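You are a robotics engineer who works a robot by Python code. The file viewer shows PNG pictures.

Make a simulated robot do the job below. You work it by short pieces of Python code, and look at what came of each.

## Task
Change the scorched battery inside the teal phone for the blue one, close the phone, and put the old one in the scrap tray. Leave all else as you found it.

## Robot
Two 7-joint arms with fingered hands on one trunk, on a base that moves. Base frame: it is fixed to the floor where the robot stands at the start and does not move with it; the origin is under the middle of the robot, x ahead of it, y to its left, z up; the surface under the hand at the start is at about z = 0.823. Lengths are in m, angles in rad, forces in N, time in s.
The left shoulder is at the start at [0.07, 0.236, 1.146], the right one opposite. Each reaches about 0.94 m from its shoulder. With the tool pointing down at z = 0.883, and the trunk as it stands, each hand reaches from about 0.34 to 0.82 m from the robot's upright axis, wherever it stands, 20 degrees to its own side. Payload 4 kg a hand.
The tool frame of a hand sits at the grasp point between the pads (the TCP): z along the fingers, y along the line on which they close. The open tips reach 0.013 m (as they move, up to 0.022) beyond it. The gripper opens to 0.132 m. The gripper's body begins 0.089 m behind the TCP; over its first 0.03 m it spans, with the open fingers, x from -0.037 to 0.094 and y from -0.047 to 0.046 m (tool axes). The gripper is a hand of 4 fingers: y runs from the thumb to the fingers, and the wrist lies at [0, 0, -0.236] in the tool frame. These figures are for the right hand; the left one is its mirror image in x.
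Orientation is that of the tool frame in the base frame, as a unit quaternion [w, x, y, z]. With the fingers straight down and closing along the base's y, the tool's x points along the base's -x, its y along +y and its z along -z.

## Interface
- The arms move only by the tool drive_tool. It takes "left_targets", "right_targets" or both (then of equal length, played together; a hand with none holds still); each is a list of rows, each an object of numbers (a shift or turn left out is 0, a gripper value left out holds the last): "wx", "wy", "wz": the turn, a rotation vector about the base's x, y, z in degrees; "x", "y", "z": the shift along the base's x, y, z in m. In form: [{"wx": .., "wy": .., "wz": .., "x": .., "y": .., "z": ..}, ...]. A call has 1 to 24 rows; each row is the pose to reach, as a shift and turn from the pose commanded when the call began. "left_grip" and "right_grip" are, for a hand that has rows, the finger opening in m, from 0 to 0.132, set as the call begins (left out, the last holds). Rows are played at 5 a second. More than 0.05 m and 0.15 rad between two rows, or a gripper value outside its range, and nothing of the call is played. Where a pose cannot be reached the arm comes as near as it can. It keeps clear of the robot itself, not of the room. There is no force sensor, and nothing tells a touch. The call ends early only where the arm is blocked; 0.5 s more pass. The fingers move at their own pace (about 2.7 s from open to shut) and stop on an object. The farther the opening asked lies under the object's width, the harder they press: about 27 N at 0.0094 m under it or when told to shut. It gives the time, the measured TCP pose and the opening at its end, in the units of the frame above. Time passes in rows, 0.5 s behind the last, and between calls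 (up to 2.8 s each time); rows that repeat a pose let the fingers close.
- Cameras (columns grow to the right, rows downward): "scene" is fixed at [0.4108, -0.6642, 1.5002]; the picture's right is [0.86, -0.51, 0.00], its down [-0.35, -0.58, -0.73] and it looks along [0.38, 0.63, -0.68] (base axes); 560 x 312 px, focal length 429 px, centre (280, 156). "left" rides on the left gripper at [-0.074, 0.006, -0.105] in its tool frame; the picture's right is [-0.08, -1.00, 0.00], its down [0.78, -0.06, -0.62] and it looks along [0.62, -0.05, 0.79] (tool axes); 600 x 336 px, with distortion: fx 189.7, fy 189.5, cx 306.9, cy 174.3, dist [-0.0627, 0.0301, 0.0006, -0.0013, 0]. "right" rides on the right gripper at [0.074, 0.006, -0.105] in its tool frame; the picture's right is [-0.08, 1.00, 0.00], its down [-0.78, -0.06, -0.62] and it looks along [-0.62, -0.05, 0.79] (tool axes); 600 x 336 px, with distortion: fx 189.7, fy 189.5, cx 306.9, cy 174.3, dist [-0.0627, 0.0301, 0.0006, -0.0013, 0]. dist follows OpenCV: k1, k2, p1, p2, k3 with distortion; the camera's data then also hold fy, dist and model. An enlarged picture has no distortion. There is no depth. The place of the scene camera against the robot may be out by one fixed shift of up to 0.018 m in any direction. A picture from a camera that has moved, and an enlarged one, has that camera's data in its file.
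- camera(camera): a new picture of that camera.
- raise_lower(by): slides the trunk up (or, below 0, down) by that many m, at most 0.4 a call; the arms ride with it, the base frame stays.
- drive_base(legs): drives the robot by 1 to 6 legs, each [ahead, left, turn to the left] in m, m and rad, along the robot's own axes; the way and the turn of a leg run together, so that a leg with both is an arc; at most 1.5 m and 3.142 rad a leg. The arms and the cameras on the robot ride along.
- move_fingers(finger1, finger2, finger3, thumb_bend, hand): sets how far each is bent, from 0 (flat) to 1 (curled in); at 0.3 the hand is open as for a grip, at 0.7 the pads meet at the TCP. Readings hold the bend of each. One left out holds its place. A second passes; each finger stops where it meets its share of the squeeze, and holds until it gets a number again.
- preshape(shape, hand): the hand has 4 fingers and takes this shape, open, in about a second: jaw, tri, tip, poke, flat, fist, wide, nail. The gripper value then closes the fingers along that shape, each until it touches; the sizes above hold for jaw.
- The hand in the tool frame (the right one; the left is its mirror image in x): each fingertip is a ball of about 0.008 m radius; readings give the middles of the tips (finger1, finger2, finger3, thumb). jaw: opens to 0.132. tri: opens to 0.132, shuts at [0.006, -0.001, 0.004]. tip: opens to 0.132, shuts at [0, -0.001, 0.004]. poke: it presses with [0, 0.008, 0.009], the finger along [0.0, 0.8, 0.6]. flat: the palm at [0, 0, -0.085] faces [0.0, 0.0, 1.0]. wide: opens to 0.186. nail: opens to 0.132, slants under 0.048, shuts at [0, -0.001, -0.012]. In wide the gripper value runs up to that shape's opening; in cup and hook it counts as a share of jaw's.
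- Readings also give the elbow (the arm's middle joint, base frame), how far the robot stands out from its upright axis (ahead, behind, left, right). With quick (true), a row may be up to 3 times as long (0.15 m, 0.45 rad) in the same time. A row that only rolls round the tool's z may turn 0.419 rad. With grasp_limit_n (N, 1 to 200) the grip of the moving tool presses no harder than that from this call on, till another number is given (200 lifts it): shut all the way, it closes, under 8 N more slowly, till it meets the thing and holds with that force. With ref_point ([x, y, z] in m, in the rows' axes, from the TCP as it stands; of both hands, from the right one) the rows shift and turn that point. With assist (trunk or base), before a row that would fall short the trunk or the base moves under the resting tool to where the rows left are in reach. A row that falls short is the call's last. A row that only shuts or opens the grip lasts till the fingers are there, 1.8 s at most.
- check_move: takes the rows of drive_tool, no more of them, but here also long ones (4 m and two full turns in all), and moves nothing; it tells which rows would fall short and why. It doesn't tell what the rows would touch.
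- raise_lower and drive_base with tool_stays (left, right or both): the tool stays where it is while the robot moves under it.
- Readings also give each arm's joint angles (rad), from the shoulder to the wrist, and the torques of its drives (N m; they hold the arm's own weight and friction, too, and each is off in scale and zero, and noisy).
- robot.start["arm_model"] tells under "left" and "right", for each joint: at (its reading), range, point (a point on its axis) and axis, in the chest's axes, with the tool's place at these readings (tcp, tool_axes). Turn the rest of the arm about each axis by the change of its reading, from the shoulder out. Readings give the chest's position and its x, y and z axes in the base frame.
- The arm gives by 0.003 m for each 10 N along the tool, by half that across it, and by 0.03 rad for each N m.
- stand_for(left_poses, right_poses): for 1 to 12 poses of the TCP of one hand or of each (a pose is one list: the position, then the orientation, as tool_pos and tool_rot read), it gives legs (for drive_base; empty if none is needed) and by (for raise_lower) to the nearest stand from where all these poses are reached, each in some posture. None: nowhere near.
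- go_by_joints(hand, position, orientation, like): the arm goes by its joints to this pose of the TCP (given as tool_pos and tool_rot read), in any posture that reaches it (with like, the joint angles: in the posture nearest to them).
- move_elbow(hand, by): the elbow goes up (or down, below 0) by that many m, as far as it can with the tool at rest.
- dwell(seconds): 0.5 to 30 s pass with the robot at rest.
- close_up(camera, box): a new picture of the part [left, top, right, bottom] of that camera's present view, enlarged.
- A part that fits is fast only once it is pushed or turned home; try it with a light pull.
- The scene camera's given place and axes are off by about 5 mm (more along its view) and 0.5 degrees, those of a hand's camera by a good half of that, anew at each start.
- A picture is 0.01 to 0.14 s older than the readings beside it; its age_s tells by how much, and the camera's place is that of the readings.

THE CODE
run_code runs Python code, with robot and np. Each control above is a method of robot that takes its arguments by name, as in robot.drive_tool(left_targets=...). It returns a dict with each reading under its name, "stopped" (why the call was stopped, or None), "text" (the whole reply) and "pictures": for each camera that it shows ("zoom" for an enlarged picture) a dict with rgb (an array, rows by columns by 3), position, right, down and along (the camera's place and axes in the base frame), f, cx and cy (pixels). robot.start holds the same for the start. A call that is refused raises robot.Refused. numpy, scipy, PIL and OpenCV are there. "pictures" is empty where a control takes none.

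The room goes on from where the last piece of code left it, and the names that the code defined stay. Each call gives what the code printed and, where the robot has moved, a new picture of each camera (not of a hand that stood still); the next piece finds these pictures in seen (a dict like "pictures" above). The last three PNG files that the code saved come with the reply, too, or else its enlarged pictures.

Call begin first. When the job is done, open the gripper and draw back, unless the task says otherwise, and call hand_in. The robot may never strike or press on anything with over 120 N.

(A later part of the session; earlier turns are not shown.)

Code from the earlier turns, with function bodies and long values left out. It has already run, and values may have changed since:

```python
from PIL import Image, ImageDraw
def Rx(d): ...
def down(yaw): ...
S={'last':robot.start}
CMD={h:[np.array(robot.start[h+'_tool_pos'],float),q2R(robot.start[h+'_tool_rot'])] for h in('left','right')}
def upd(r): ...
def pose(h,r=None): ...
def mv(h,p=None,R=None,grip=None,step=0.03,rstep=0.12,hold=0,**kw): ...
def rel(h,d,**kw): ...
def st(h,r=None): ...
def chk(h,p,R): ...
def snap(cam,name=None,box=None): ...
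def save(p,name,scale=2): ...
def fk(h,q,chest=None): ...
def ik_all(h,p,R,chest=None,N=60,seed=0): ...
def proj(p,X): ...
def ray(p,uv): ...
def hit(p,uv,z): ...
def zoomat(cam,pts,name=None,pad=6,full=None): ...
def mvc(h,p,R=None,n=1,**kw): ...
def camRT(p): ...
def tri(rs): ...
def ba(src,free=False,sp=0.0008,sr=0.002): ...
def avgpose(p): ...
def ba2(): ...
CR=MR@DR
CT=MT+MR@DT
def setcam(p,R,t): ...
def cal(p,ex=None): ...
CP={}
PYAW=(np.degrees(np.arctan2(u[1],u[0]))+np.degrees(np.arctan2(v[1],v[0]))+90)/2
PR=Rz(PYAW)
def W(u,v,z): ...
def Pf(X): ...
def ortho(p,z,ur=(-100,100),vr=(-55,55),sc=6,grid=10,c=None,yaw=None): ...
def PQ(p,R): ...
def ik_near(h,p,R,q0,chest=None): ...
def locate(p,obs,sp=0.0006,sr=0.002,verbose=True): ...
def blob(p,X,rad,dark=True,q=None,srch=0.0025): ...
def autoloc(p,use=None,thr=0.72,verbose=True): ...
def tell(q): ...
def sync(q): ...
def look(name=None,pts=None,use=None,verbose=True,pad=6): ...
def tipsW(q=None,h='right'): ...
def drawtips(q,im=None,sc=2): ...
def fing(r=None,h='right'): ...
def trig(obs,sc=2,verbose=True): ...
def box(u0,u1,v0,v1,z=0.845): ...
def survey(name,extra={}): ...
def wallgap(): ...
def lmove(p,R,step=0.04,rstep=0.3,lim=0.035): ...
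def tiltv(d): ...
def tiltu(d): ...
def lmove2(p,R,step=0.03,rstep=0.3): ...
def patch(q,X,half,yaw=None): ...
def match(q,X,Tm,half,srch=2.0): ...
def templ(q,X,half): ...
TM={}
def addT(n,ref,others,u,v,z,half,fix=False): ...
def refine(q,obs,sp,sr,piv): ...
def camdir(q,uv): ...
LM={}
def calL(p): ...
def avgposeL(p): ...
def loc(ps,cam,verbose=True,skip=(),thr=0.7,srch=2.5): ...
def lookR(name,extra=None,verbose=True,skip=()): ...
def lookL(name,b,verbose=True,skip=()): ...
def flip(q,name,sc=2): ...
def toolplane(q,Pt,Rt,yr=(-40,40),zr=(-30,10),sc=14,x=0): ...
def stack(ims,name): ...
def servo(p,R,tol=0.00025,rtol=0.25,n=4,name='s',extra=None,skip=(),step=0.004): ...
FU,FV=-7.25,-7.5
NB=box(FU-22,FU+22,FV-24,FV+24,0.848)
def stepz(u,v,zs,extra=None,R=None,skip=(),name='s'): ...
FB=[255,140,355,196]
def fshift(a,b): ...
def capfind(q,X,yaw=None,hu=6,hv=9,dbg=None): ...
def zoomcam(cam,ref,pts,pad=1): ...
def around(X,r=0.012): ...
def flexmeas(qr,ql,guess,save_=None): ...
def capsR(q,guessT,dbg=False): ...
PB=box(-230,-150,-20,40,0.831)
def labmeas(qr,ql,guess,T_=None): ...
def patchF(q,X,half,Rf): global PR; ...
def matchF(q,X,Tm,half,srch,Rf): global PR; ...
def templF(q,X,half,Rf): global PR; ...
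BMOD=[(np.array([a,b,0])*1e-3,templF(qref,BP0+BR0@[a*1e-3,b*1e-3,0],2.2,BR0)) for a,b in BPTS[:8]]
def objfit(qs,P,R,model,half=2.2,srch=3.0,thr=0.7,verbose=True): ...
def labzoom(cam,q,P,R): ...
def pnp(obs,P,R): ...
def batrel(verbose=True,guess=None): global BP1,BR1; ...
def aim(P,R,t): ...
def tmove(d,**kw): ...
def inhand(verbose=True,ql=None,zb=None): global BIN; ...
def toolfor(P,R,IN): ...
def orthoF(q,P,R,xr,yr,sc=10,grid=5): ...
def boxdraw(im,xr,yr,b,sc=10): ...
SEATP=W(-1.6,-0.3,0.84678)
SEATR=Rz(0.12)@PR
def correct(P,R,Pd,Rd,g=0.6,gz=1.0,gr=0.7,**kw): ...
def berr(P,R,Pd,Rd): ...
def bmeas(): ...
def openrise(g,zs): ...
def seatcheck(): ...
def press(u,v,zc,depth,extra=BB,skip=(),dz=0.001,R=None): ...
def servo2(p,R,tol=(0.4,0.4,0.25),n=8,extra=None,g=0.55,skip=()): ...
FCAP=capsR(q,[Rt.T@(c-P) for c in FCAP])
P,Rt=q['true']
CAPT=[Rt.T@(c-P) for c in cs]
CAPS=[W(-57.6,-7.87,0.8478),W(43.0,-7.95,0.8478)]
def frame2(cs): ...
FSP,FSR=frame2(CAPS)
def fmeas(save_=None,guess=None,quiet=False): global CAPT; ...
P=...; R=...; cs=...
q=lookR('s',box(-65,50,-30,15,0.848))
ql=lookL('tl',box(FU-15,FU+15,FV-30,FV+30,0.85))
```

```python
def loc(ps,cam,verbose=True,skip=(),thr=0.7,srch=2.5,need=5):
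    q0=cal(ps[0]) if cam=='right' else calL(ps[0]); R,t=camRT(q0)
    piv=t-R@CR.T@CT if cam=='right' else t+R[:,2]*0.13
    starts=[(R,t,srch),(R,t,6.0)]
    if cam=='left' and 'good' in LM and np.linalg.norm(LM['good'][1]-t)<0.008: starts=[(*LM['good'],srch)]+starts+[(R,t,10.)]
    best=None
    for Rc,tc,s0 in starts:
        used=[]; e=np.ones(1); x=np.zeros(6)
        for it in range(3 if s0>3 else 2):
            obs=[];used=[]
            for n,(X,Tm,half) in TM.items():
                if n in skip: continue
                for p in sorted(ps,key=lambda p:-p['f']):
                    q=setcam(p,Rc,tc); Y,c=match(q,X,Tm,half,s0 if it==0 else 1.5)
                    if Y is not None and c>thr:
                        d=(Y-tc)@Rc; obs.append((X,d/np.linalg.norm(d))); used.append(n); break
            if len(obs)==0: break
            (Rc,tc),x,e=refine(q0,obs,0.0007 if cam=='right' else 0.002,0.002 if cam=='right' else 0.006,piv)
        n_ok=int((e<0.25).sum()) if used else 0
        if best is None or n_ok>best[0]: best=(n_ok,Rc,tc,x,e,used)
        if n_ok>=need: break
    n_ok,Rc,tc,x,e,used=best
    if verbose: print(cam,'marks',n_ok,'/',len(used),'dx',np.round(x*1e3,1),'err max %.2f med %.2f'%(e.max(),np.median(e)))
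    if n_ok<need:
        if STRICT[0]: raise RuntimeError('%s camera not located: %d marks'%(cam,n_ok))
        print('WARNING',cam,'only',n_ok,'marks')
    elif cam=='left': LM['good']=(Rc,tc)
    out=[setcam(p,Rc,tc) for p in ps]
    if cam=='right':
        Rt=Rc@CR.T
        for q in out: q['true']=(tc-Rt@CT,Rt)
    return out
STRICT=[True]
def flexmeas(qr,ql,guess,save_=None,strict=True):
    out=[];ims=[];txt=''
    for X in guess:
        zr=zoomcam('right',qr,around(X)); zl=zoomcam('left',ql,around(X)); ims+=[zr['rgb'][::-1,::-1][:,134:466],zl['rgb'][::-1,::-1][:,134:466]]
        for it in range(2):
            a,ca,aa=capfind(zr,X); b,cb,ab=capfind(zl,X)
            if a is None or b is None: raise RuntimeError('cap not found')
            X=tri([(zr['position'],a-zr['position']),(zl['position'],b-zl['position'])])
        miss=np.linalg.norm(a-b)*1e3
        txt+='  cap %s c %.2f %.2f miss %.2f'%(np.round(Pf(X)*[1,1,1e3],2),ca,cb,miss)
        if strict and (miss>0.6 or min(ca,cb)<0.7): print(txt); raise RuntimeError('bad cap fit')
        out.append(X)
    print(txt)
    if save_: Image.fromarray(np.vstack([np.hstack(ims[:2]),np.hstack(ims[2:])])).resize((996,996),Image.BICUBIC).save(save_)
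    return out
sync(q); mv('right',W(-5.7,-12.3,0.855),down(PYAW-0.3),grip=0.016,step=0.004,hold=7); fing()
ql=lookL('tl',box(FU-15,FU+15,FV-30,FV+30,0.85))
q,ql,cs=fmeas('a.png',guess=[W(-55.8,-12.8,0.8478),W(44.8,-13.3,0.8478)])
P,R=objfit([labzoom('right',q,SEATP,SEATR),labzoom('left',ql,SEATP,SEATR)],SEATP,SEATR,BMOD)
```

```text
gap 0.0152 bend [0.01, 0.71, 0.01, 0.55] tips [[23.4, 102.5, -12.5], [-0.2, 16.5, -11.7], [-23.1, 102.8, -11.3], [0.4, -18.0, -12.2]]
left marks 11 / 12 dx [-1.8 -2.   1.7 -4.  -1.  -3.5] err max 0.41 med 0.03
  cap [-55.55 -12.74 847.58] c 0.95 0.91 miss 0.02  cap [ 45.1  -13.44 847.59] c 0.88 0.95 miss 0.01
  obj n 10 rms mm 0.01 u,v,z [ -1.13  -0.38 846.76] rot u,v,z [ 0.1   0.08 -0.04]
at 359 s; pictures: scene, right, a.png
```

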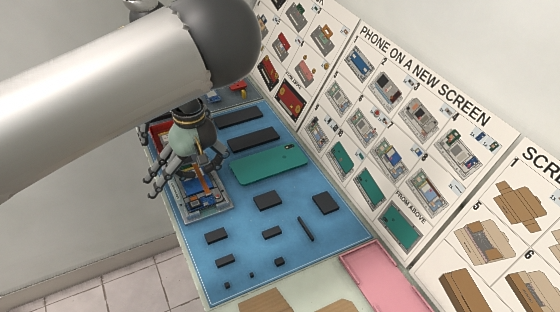

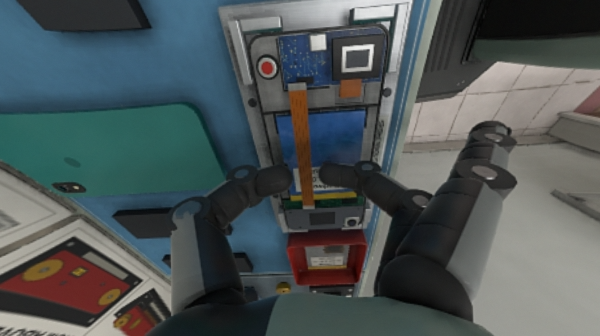

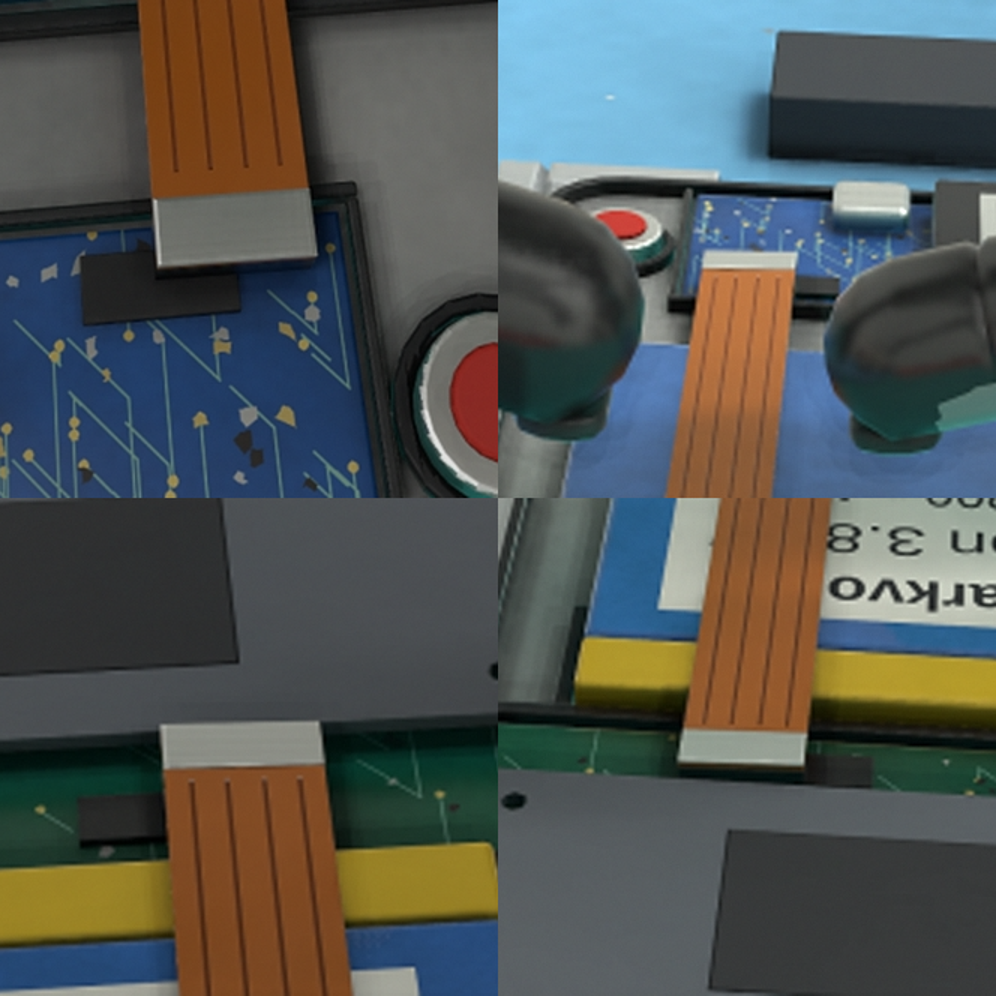

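```python
mid=Pf((cs[0]+cs[1])/2); d=cs[1]-cs[0]; fy=np.degrees(np.arctan2(d[1],d[0])); print(mid,fy)
cs0=[c.copy() for c in cs]
q=press(mid[0],mid[1]+0.5,0.8438,0.001,extra=NB,R=down(fy)); 
P,Rt=q['true']; print([np.round(Rt.T@(c-P)*1e3,2) for c in cs0])
```

```text
[ -5.2224 -13.0875   0.8476] 84.61580932537426
hover [ -5.096  -12.7711   0.8466]
cmd 0.8448 true [ -4.5609 -12.6845   0.8449] lag mm 0.06 [ 0.08 -0.13  0.1 ] [13.05, 2.84, 8.66, -0.88, 0.13, -0.23, 0.0] 0.0152
cmd 0.8438 true [ -4.6854 -12.7335   0.8439] lag mm 0.07 [ 0.06 -0.17  0.08] [12.33, 3.38, 8.25, -0.43, 0.03, -0.12, -0.05] 0.0156
cmd 0.8428 true [ -4.877  -12.5505   0.8435] lag mm 0.75 [ 0.07 -0.07  0.07] [12.3, 2.2, 8.16, 0.03, 0.26, -0.17, 0.08] 0.0159
[array([50.66, -0.47, -4.09]), array([-49.99,  -0.6 ,  -3.98])]
at 362 s; pictures: scene, right, 1579_zoom.png, 1580_zoom.png, 1581_zoom.png
```

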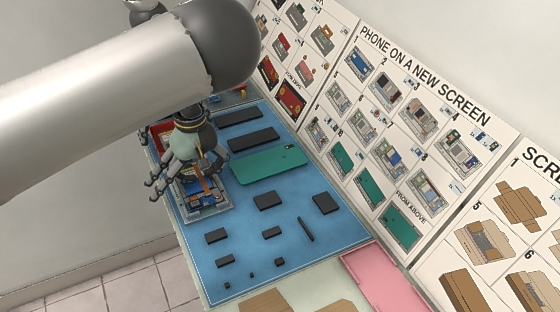

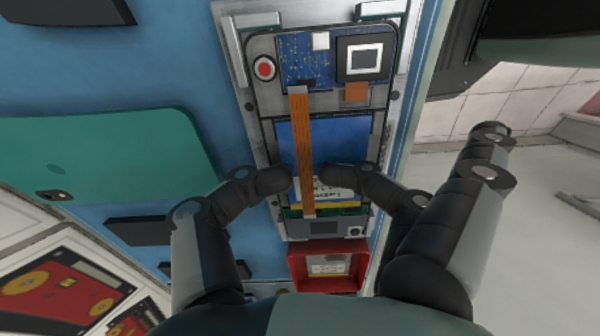

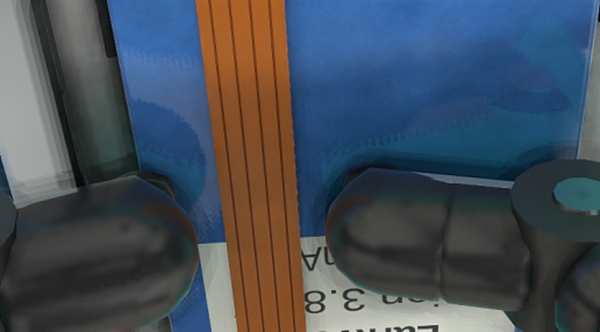

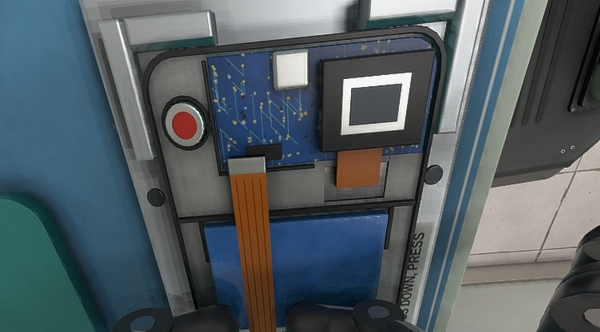

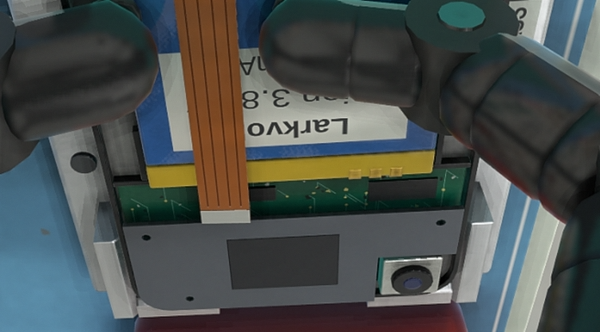

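```python
r=mv('right',grip=0.0,hold=8,grasp_limit_n=5); fing()
q,ql,cs=fmeas(guess=cs0); P,Rt=q['true']; CAPT=[Rt.T@(c-P) for c in cs]; print(np.array(CAPT)*1e3)
for i in range(2):
    rel('right',[0,0,0.0016],hold=1)
    q,ql,cs=fmeas('a.png'); print(np.round(np.array(CAPT)*1e3,2).tolist(),S['last']['right_finger_gap'])
flip(ql,'b.png')
```

```text
gap 0.0047 bend [0.14, 0.74, 0.17, 0.9] tips [[23.3, 90.4, -1.8], [-0.2, 8.7, -11.5], [-23.3, 88.4, -0.8], [-0.2, -12.6, -12.9]]
  cap [-55.61 -13.12 847.61] c 0.95 0.95 miss 0.05  cap [ 45.1  -13.82 847.64] c 0.91 0.97 miss 0.01
[[ 51.187   -1.3554  -4.2899]
 [-49.5242  -1.5513  -4.0757]]
  cap [-55.72 -13.63 848.26] c 0.95 0.88 miss 0.08  cap [ 44.93 -14.36 848.16] c 0.89 0.93 miss 0.07
[[51.19, -1.34, -4.24], [-49.46, -1.51, -3.91]] 0.0043
  cap [-56.7  -13.63 850.64] c 0.95 0.86 miss 0.03  cap [ 43.95 -14.38 850.39] c 0.87 0.92 miss 0.19
[[51.26, -1.25, -4.4], [-49.39, -1.41, -3.89]] 0.0043
at 365 s; pictures: scene, right, a.png, b.png
```

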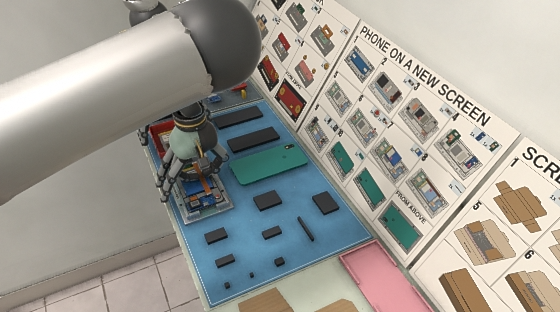

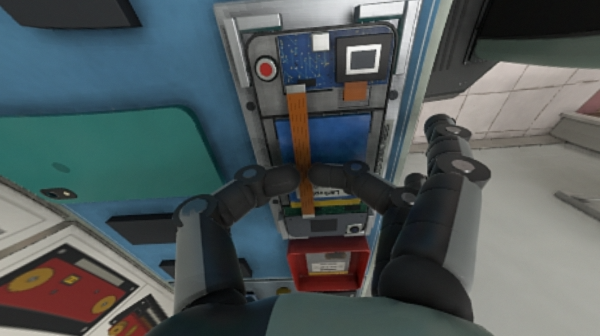

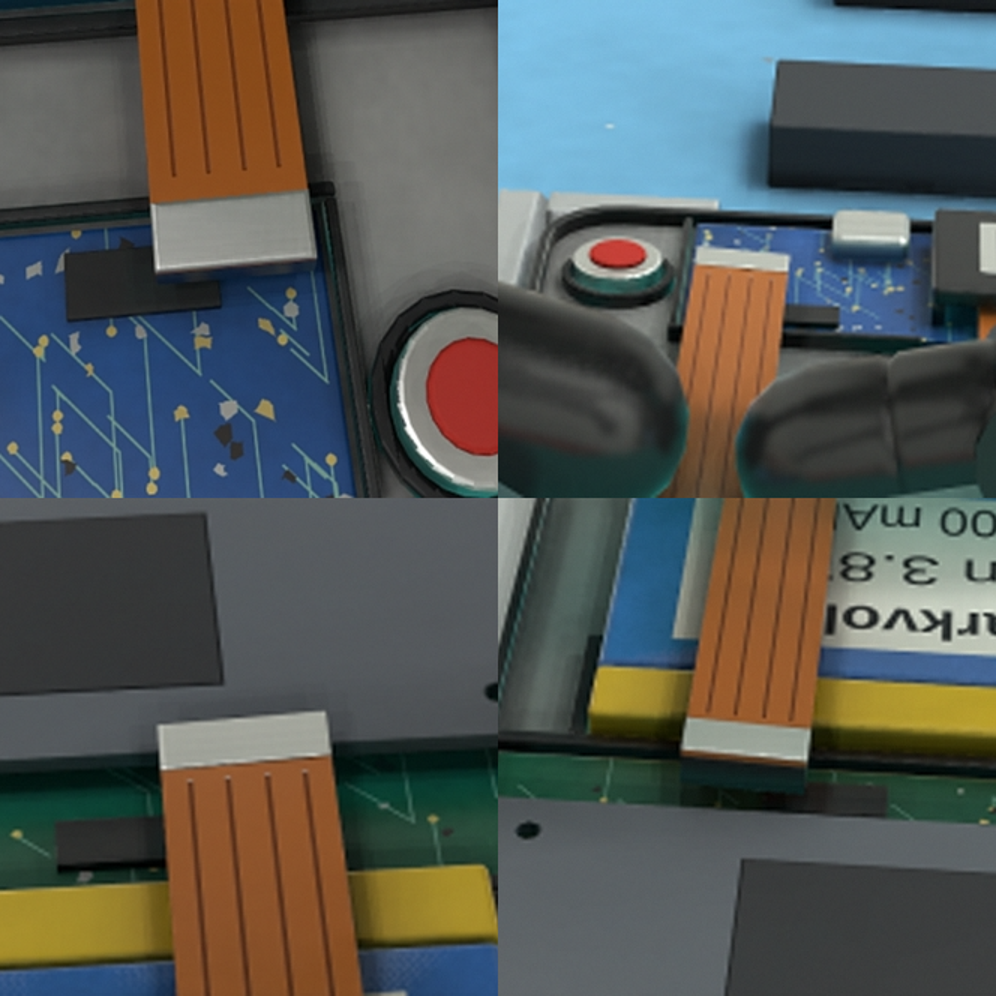

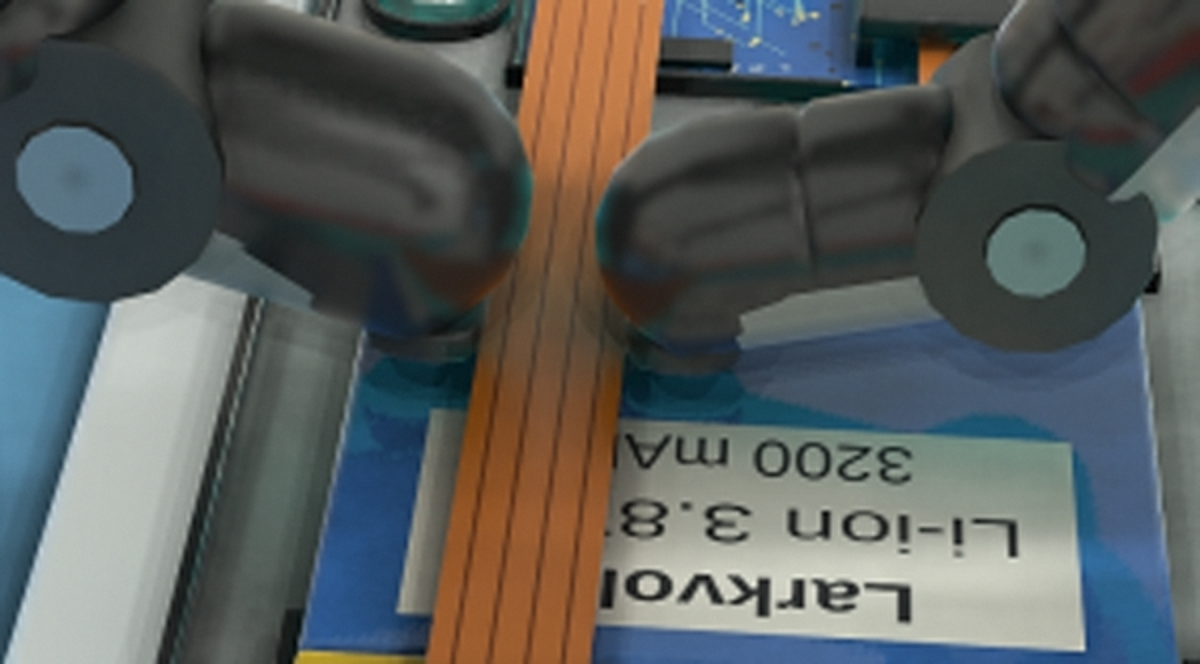

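```python
P,R=frame2(cs)
correct(P,R,FSP+[0,0,0.0028],FSR,g=1.0,gz=0.8,gr=0.8)
q,ql,cs=fmeas(); P,R=frame2(cs); e,er=berr(P,R,FSP,FSR)
for i,h in enumerate([1.8,1.3,1.3,1.3,1.3,1.3,1.3,1.3]):
    correct(P,R,FSP+[0,0,h*1e-3],FSR,g=0.5,gz=0.6,gr=0.4)
    q,ql,cs=fmeas('a.png'); P,R=frame2(cs); e,er=berr(P,R,FSP,FSR)
    if i>=1 and np.abs(e[:2]).max()<0.25 and abs(er[2])<0.22 and abs(er[1])<0.35: break
print(np.array(CAPT)*1e3)
```

```text
cap [-57.53  -7.36 850.71] c 0.96 0.88 miss 0.05  cap [ 43.17  -8.07 850.59] c 0.86 0.92 miss 0.02
  err mm [0.12 0.2  2.85] deg [ 0.    0.07 -0.36] [12.42, 2.79, 8.23, -1.56]
  cap [-57.53  -9.66 850.09] c 0.92 0.53 miss 0.11
Traceback (most recent call last):
  File "code84", line 7, in <module>
    q,ql,cs=fmeas('a.png'); P,R=frame2(cs); e,er=berr(P,R,FSP,FSR)
            ~~~~~^^^^^^^^^
  File "code79", line 11, in fmeas
    cs=flexmeas(q,ql,guess or [P+Rt@c for c in CAPT],save_)
  File "code81", line 45, in flexmeas
    if strict and (miss>0.6 or min(ca,cb)<0.7): print(txt); raise RuntimeError('bad cap fit')
                                                            ^^^^^^^^^^^^^^^^^^^^^^^^^^^^^^^^^
RuntimeError: bad cap fit
at 367 s; pictures: scene, right, 1655_zoom.png, 1657_zoom.png, 1659_zoom.png
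```

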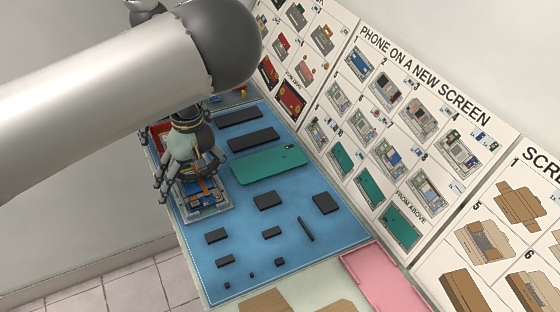

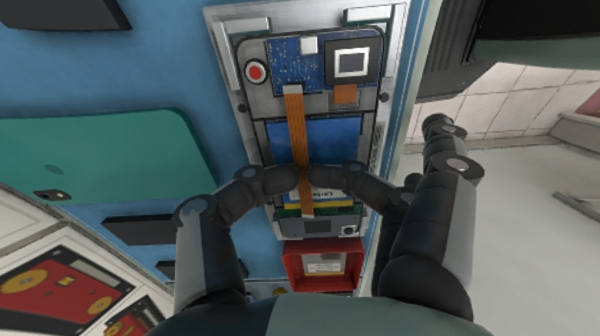

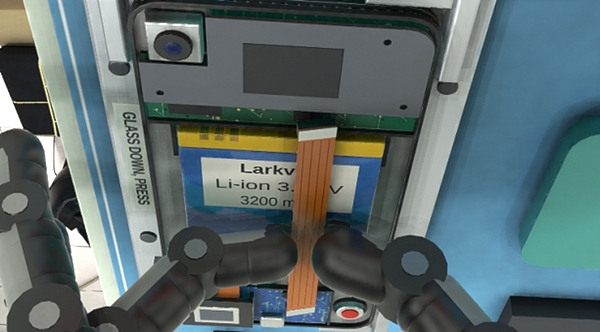

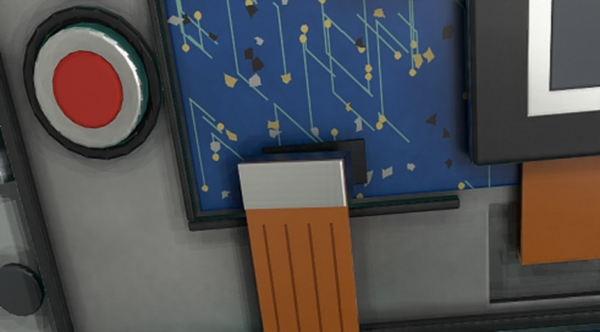

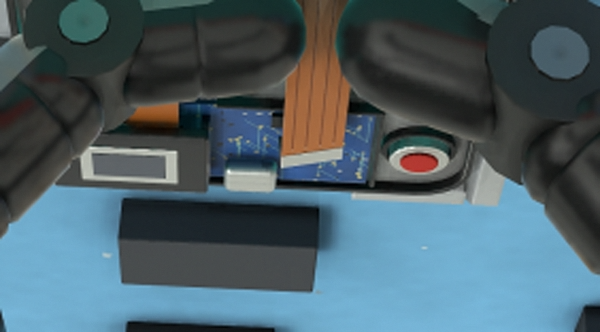

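```python
fing()
q=lookR('s',NB); ql=lookL('tl',box(FU-15,FU+15,FV-30,FV+30,0.85)); P,Rt=q['true']
cs=flexmeas(q,ql,[P+Rt@c for c in CAPT],'a.png',strict=False); CAPT=[Rt.T@(c-P) for c in cs]; print(np.array(CAPT)*1e3)
flip(ql,'b.png'); save(snap('right',None,FB),'c.png')
```

```text
gap 0.0042 bend [0.22, 0.75, 0.22, 0.88] tips [[23.5, 82.1, 2.5], [0.0, 7.5, -11.8], [-22.9, 82.1, 2.2], [-0.5, -13.9, -11.7]]
right marks 17 / 17 dx [-0.9 -0.3 -0.1  0.7 -0.1  1.1] err max 0.12 med 0.03
true tool: u,v,z [-6.2772 -7.0437  0.8459] rot about u,v,z [ 0.09 -0.13 -0.29]
left marks 12 / 13 dx [-1.8 -2.   1.6 -5.  -1.  -3.7] err max 0.54 med 0.04
  cap [-57.54  -9.63 850.09] c 0.92 0.53 miss 0.12  cap [ 43.21  -9.39 849.92] c 0.63 0.65 miss 0.19
[[ 51.2371  -2.8433  -4.3558]
 [-49.5041  -2.0818  -3.9551]]
at 367 s; pictures: a.png, b.png, c.png
```

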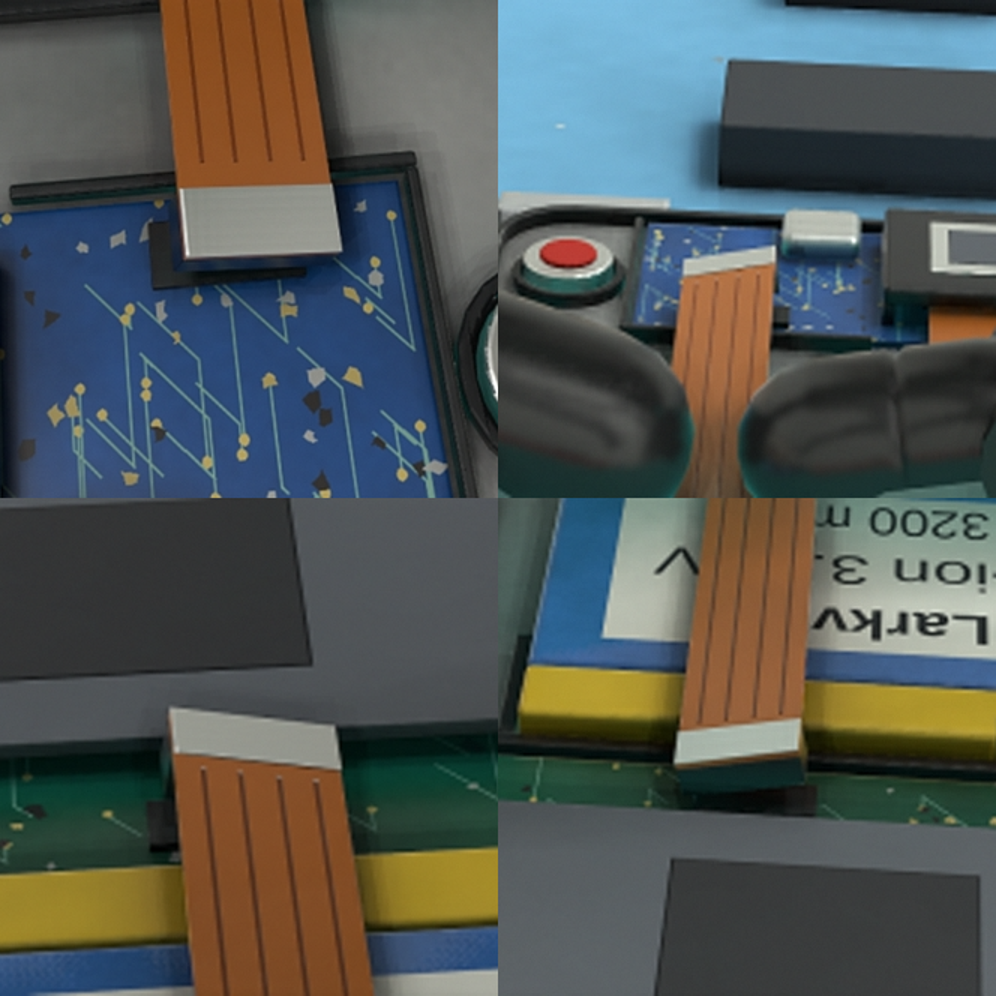

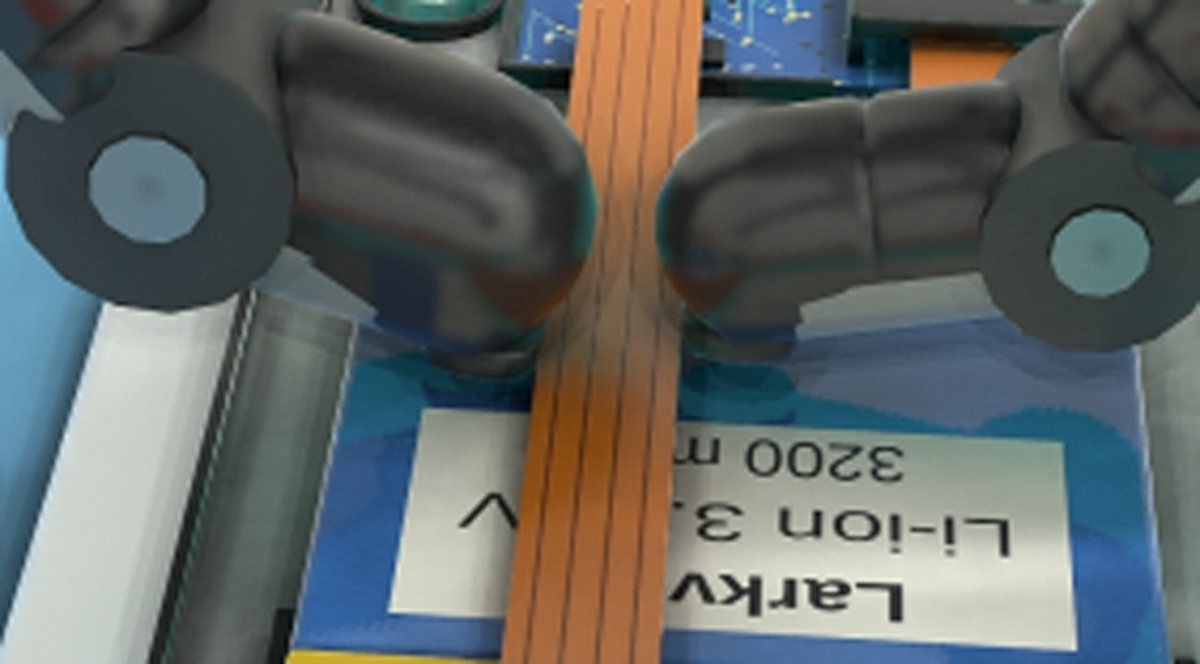

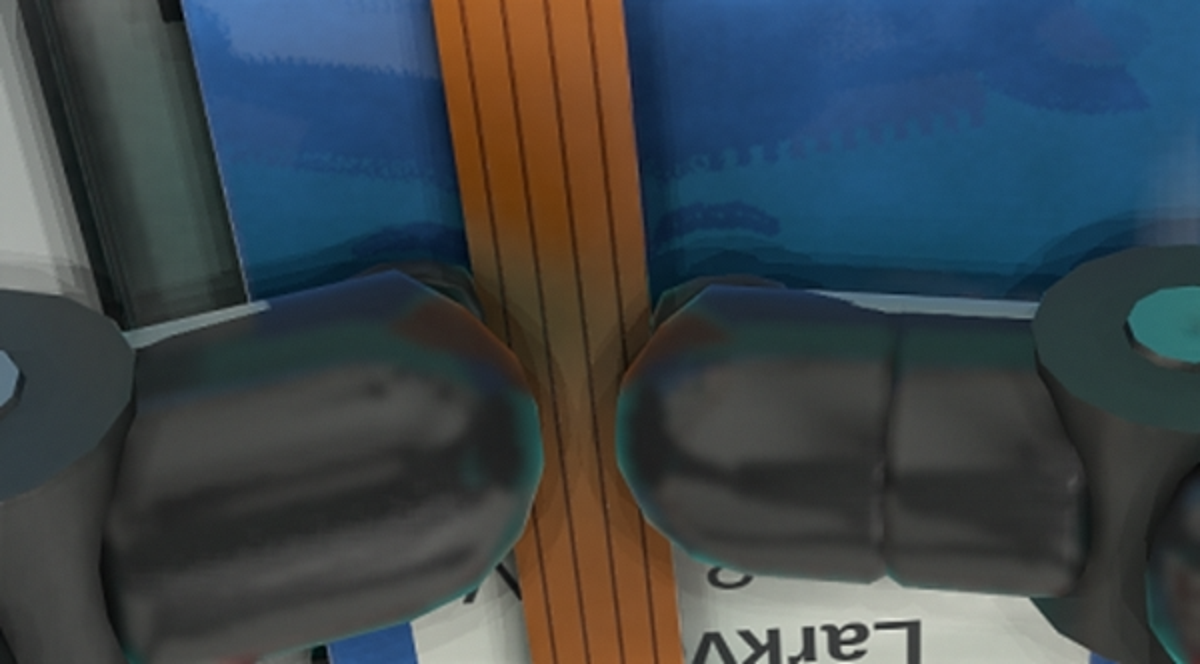

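```python
def fmeasL(save_=None):
    global CAPT
    q=lookR('s',NB,verbose=False); P,Rt=q['true']; ql=lookL('tl',box(FU-15,FU+15,FV-30,FV+30,0.85),verbose=False)
    cs=flexmeas(q,ql,[P+Rt@c for c in CAPT],save_,strict=False); CAPT=[Rt.T@(c-P) for c in cs]; return q,ql,cs
rel('right',PR@[-0.0001,0.0009,-0.0004],hold=1); q,ql,cs=fmeasL()
dz=0.8489-(cs[0][2]+cs[1][2])/2; dv=-8.5-(Pf(cs[0])[1]+Pf(cs[1])[1])/2; print(dz,dv)
rel('right',PR@[0,np.clip(0.6*dv,-0.8,0.8)*1e-3,np.clip(dz,-0.0012,0)],hold=1); q,ql,cs=fmeasL('a.png')
mv('right',grip=0.016,hold=7); fing()
q,ql,cs=fmeas('b.png',guess=[W(-57.5,-8.2,0.8477),W(43,-8.2,0.8477)])
```

```text
cap [-57.84  -8.56 849.18] c 0.93 0.52 miss 0.07  cap [ 42.81  -8.32 848.9 ] c 0.61 0.66 miss 0.05
-0.00013769579900957396 -0.060014414940802396
  cap [-57.91  -8.61 849.15] c 0.93 0.52 miss 0.05  cap [ 42.74  -8.42 848.88] c 0.61 0.66 miss 0.06
gap 0.0157 bend [0.02, 0.71, 0.01, 0.55] tips [[22.9, 101.2, -12.4], [0.5, 16.5, -11.3], [-22.5, 102.2, -10.9], [0.3, -17.5, -11.6]]
  cap [-57.97  -7.65 847.6 ] c 0.96 0.92 miss 0.11  cap [ 42.77  -8.61 847.57] c 0.98 0.96 miss 0.01
at 371 s; pictures: scene, right, a.png, b.png
```

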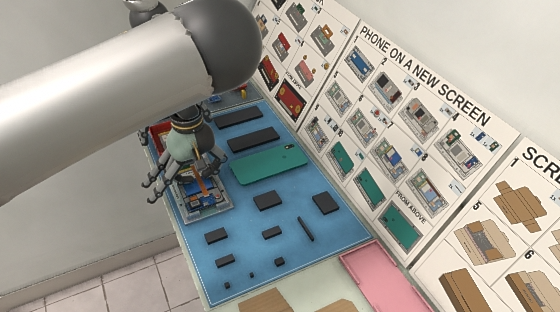

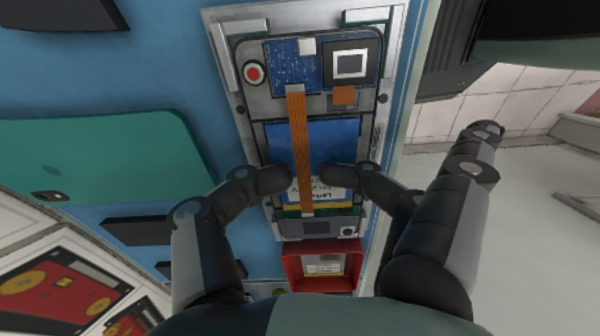

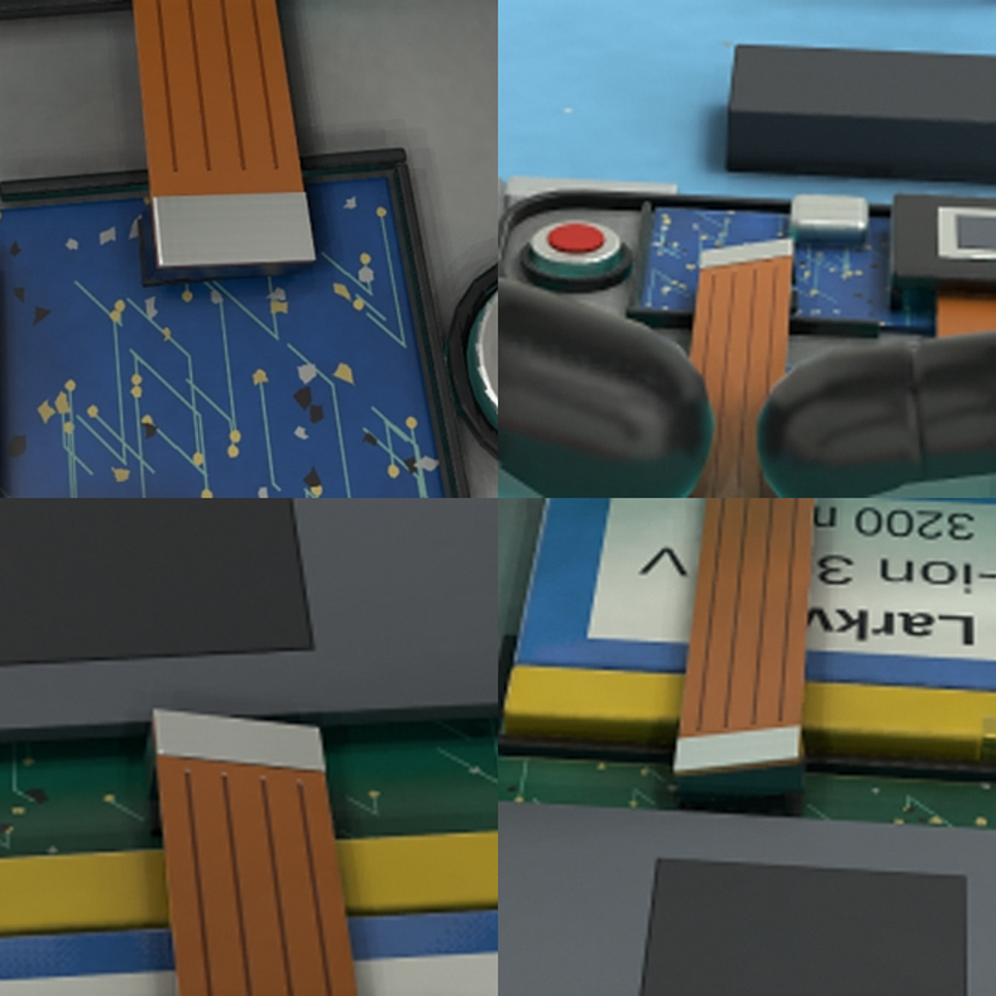

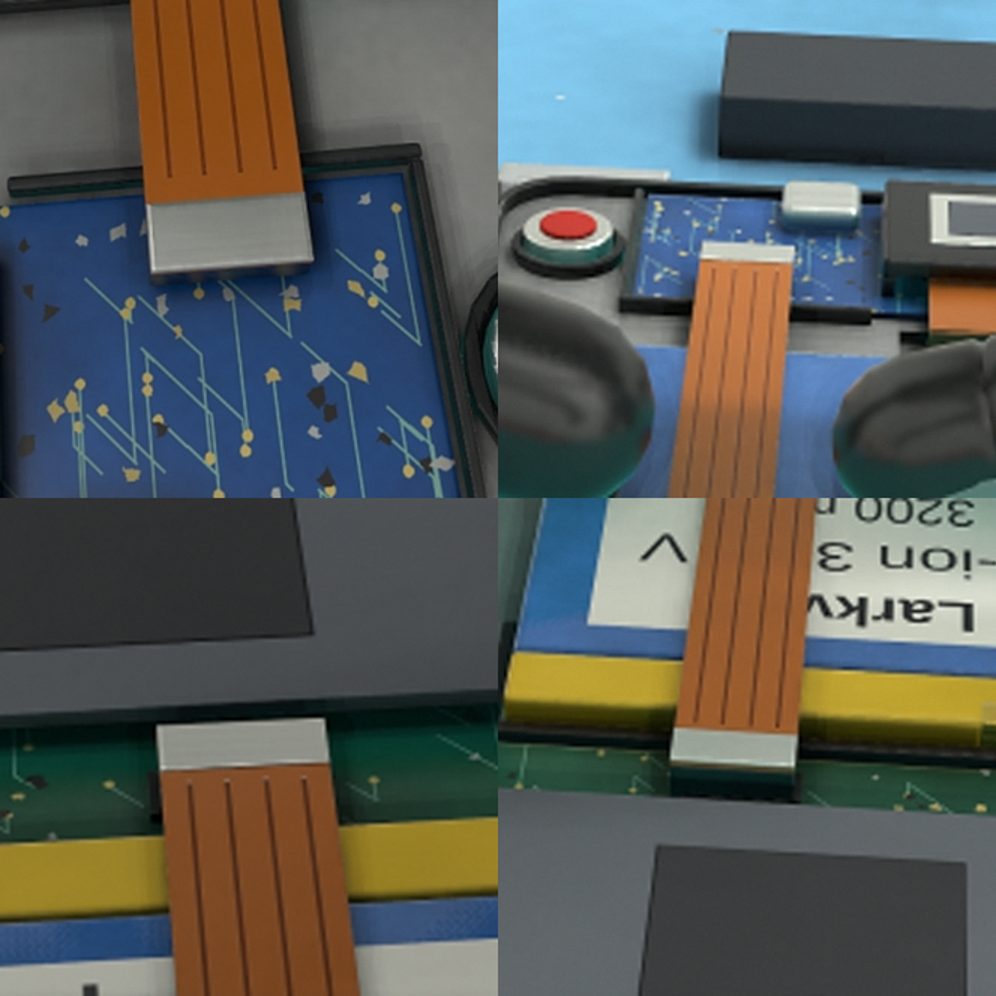

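```python
rel('right',[0,0,0.01],step=0.003); q=lookR('s',NB); sync(q)
mv('right',W(-10,-8,0.93),down(PYAW),step=0.015,hold=1)
r=upd(robot.preshape(shape='poke',hand='right')); upd(robot.dwell(seconds=1.5)); fing()
P=pose('right')[0]
qr=lookR('t0'); ql=lookL('tl0',np.array([P+PR@[0,a,b] for a in(-0.06,0.07) for b in(-0.02,0.05)]))
toolplane(ql,*qr['true'],yr=(-50,65),zr=(-45,20),sc=10).save('a.png')
```

```text
right marks 17 / 17 dx [ 1.1 -0.1 -0.6 -0.8  0.   0.1] err max 0.08 med 0.03
true tool: u,v,z [-6.1527 -5.6542  0.8556] rot about u,v,z [ 0.13 -0.12 -0.28]
gap 0.0002 bend [0.81, 0.81, 0.81, 0.34] tips [[23.0, 11.6, -32.8], [-0.5, 10.7, -33.0], [-23.1, 11.7, -32.9], [0.6, 0.2, 3.8]]
right marks 11 / 12 dx [-0.  -0.4  0.2  0.4  0.3 -0.5] err max 0.68 med 0.03
true tool: u,v,z [-10.4192  -7.9353   0.9292] rot about u,v,z [-0.24  0.19  0.18]
left marks 14 / 14 dx [-1.8 -2.   1.7 -4.9 -0.9 -3.1] err max 0.22 med 0.05
at 376 s; pictures: scene, right, a.png
```

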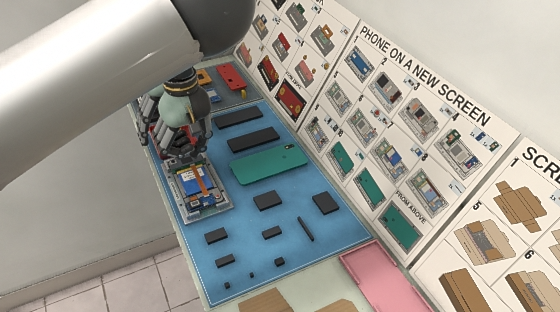

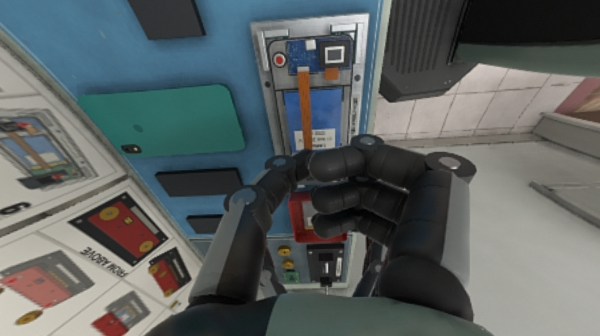

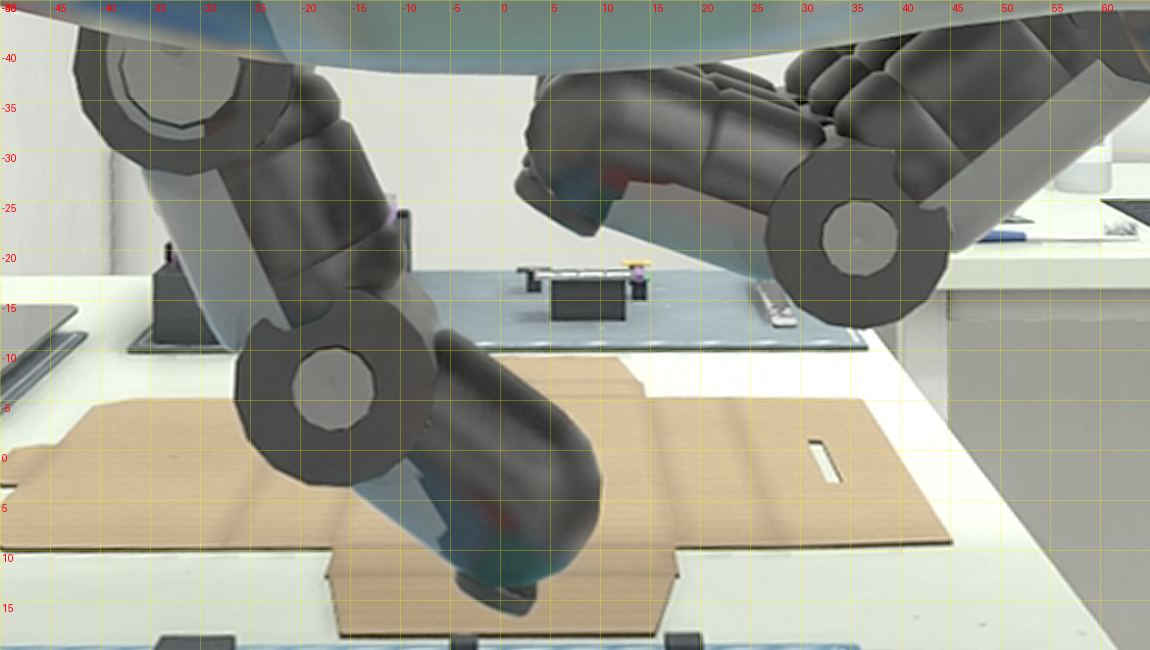

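```python
def viewflex(name='a.png',u=-8):
    "from a little above, with the fingers not covering the caps"
    q=lookR('s',box(-65,50,-20,5,0.848),verbose=False); ql=lookL('tl',box(FU-15,FU+15,FV-30,FV+30,0.85),verbose=False)
    out=[]
    for X in CAPS:
        zr=zoomcam('right',q,around(X)); zl=zoomcam('left',ql,around(X)); a,ca,aa=capfind(zr,X); b,cb,ab=capfind(zl,X)
        t='  R %s c%.2f | L %s c%.2f'%(None if a is None else np.round(Pf(a)[:2],2),ca,None if b is None else np.round(Pf(b)[:2],2),cb)
        if a is not None and b is not None and min(ca,cb)>0.75:
            Y=tri([(zr['position'],a-zr['position']),(zl['position'],b-zl['position'])]); t+=' -> %s'%np.round(Pf(Y)*[1,1,1e3],2)
        print(t); out+=[zr['rgb'][::-1,::-1][:,134:466],zl['rgb'][::-1,::-1][:,134:466]]
    Image.fromarray(np.vstack([np.hstack(out[:2]),np.hstack(out[2:])])).resize((996,996),Image.BICUBIC).save(name)
    return q,ql
sync(qr); mv('right',W(-57.6,-9.7,0.875),down(PYAW),step=0.015,hold=1)
ZB=box(-80,-30,-30,30,0.848)
q=press(-57.6,-9.7,0.8626,0.004,extra=ZB,dz=0.001)
ql=lookL('tl',box(-70,-45,-30,15,0.855)); flip(ql,'b.png')
mv('right',hold=2)
rel('right',[0,0,0.007],step=0.0015); mv('right',W(-57.6,-9.7,0.875),step=0.004); mv('right',W(-30,15,0.885),step=0.01,hold=1)
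q,ql=viewflex()
```

```text
hover [-58.2306 -10.6463   0.8662]
cmd 0.8636 true [-57.8374 -10.2791   0.8638] lag mm 0.21 [-0.07  0.23 -0.29] [12.27, 2.15, 7.68, -0.55, 0.14, -0.24, 0.16] 0.0002
cmd 0.8626 true [-58.3224  -9.1745   0.8622] lag mm -0.36 [-0.06  0.27 -0.33] [12.02, 2.51, 8.41, -0.08, 0.06, -0.18, -0.01] 0.0002
cmd 0.8616 true [-58.3095  -9.5363   0.8619] lag mm 0.27 [-0.07  0.32 -0.33] [11.8, 2.64, 7.12, -0.84, 0.06, -0.21, -0.05] 0.0002
cmd 0.8606 true [-58.2447  -9.4554   0.8615] lag mm 0.88 [-0.07  0.33 -0.34] [12.8, 1.63, 8.09, -0.34, 0.32, -0.24, 0.1] 0.0002
cmd 0.8596 true [-58.239   -9.7461   0.8611] lag mm 1.51 [-0.07  0.29 -0.28] [10.87, 1.24, 7.61, 0.9, 0.4, -0.14, 0.04] 0.0002
cmd 0.8586 true [-58.2178  -9.8645   0.8612] lag mm 2.64 [-0.15  0.24 -0.31] [10.23, 1.54, 6.63, 0.71, 0.7, 0.18, 0.04] 0.0002
left marks 15 / 15 dx [-1.8 -2.   1.4 -6.4  0.8 -2.7] err max 0.14 med 0.08
  R [-57.62  -7.45] c0.97 | L [-57.48  -7.47] c0.92 -> [-57.6   -7.47 847.74]
  R [43.   -8.35] c0.97 | L [43.26 -8.36] c0.96 -> [ 43.12  -8.37 847.69]
at 387 s; pictures: scene, right, b.png, a.png
```

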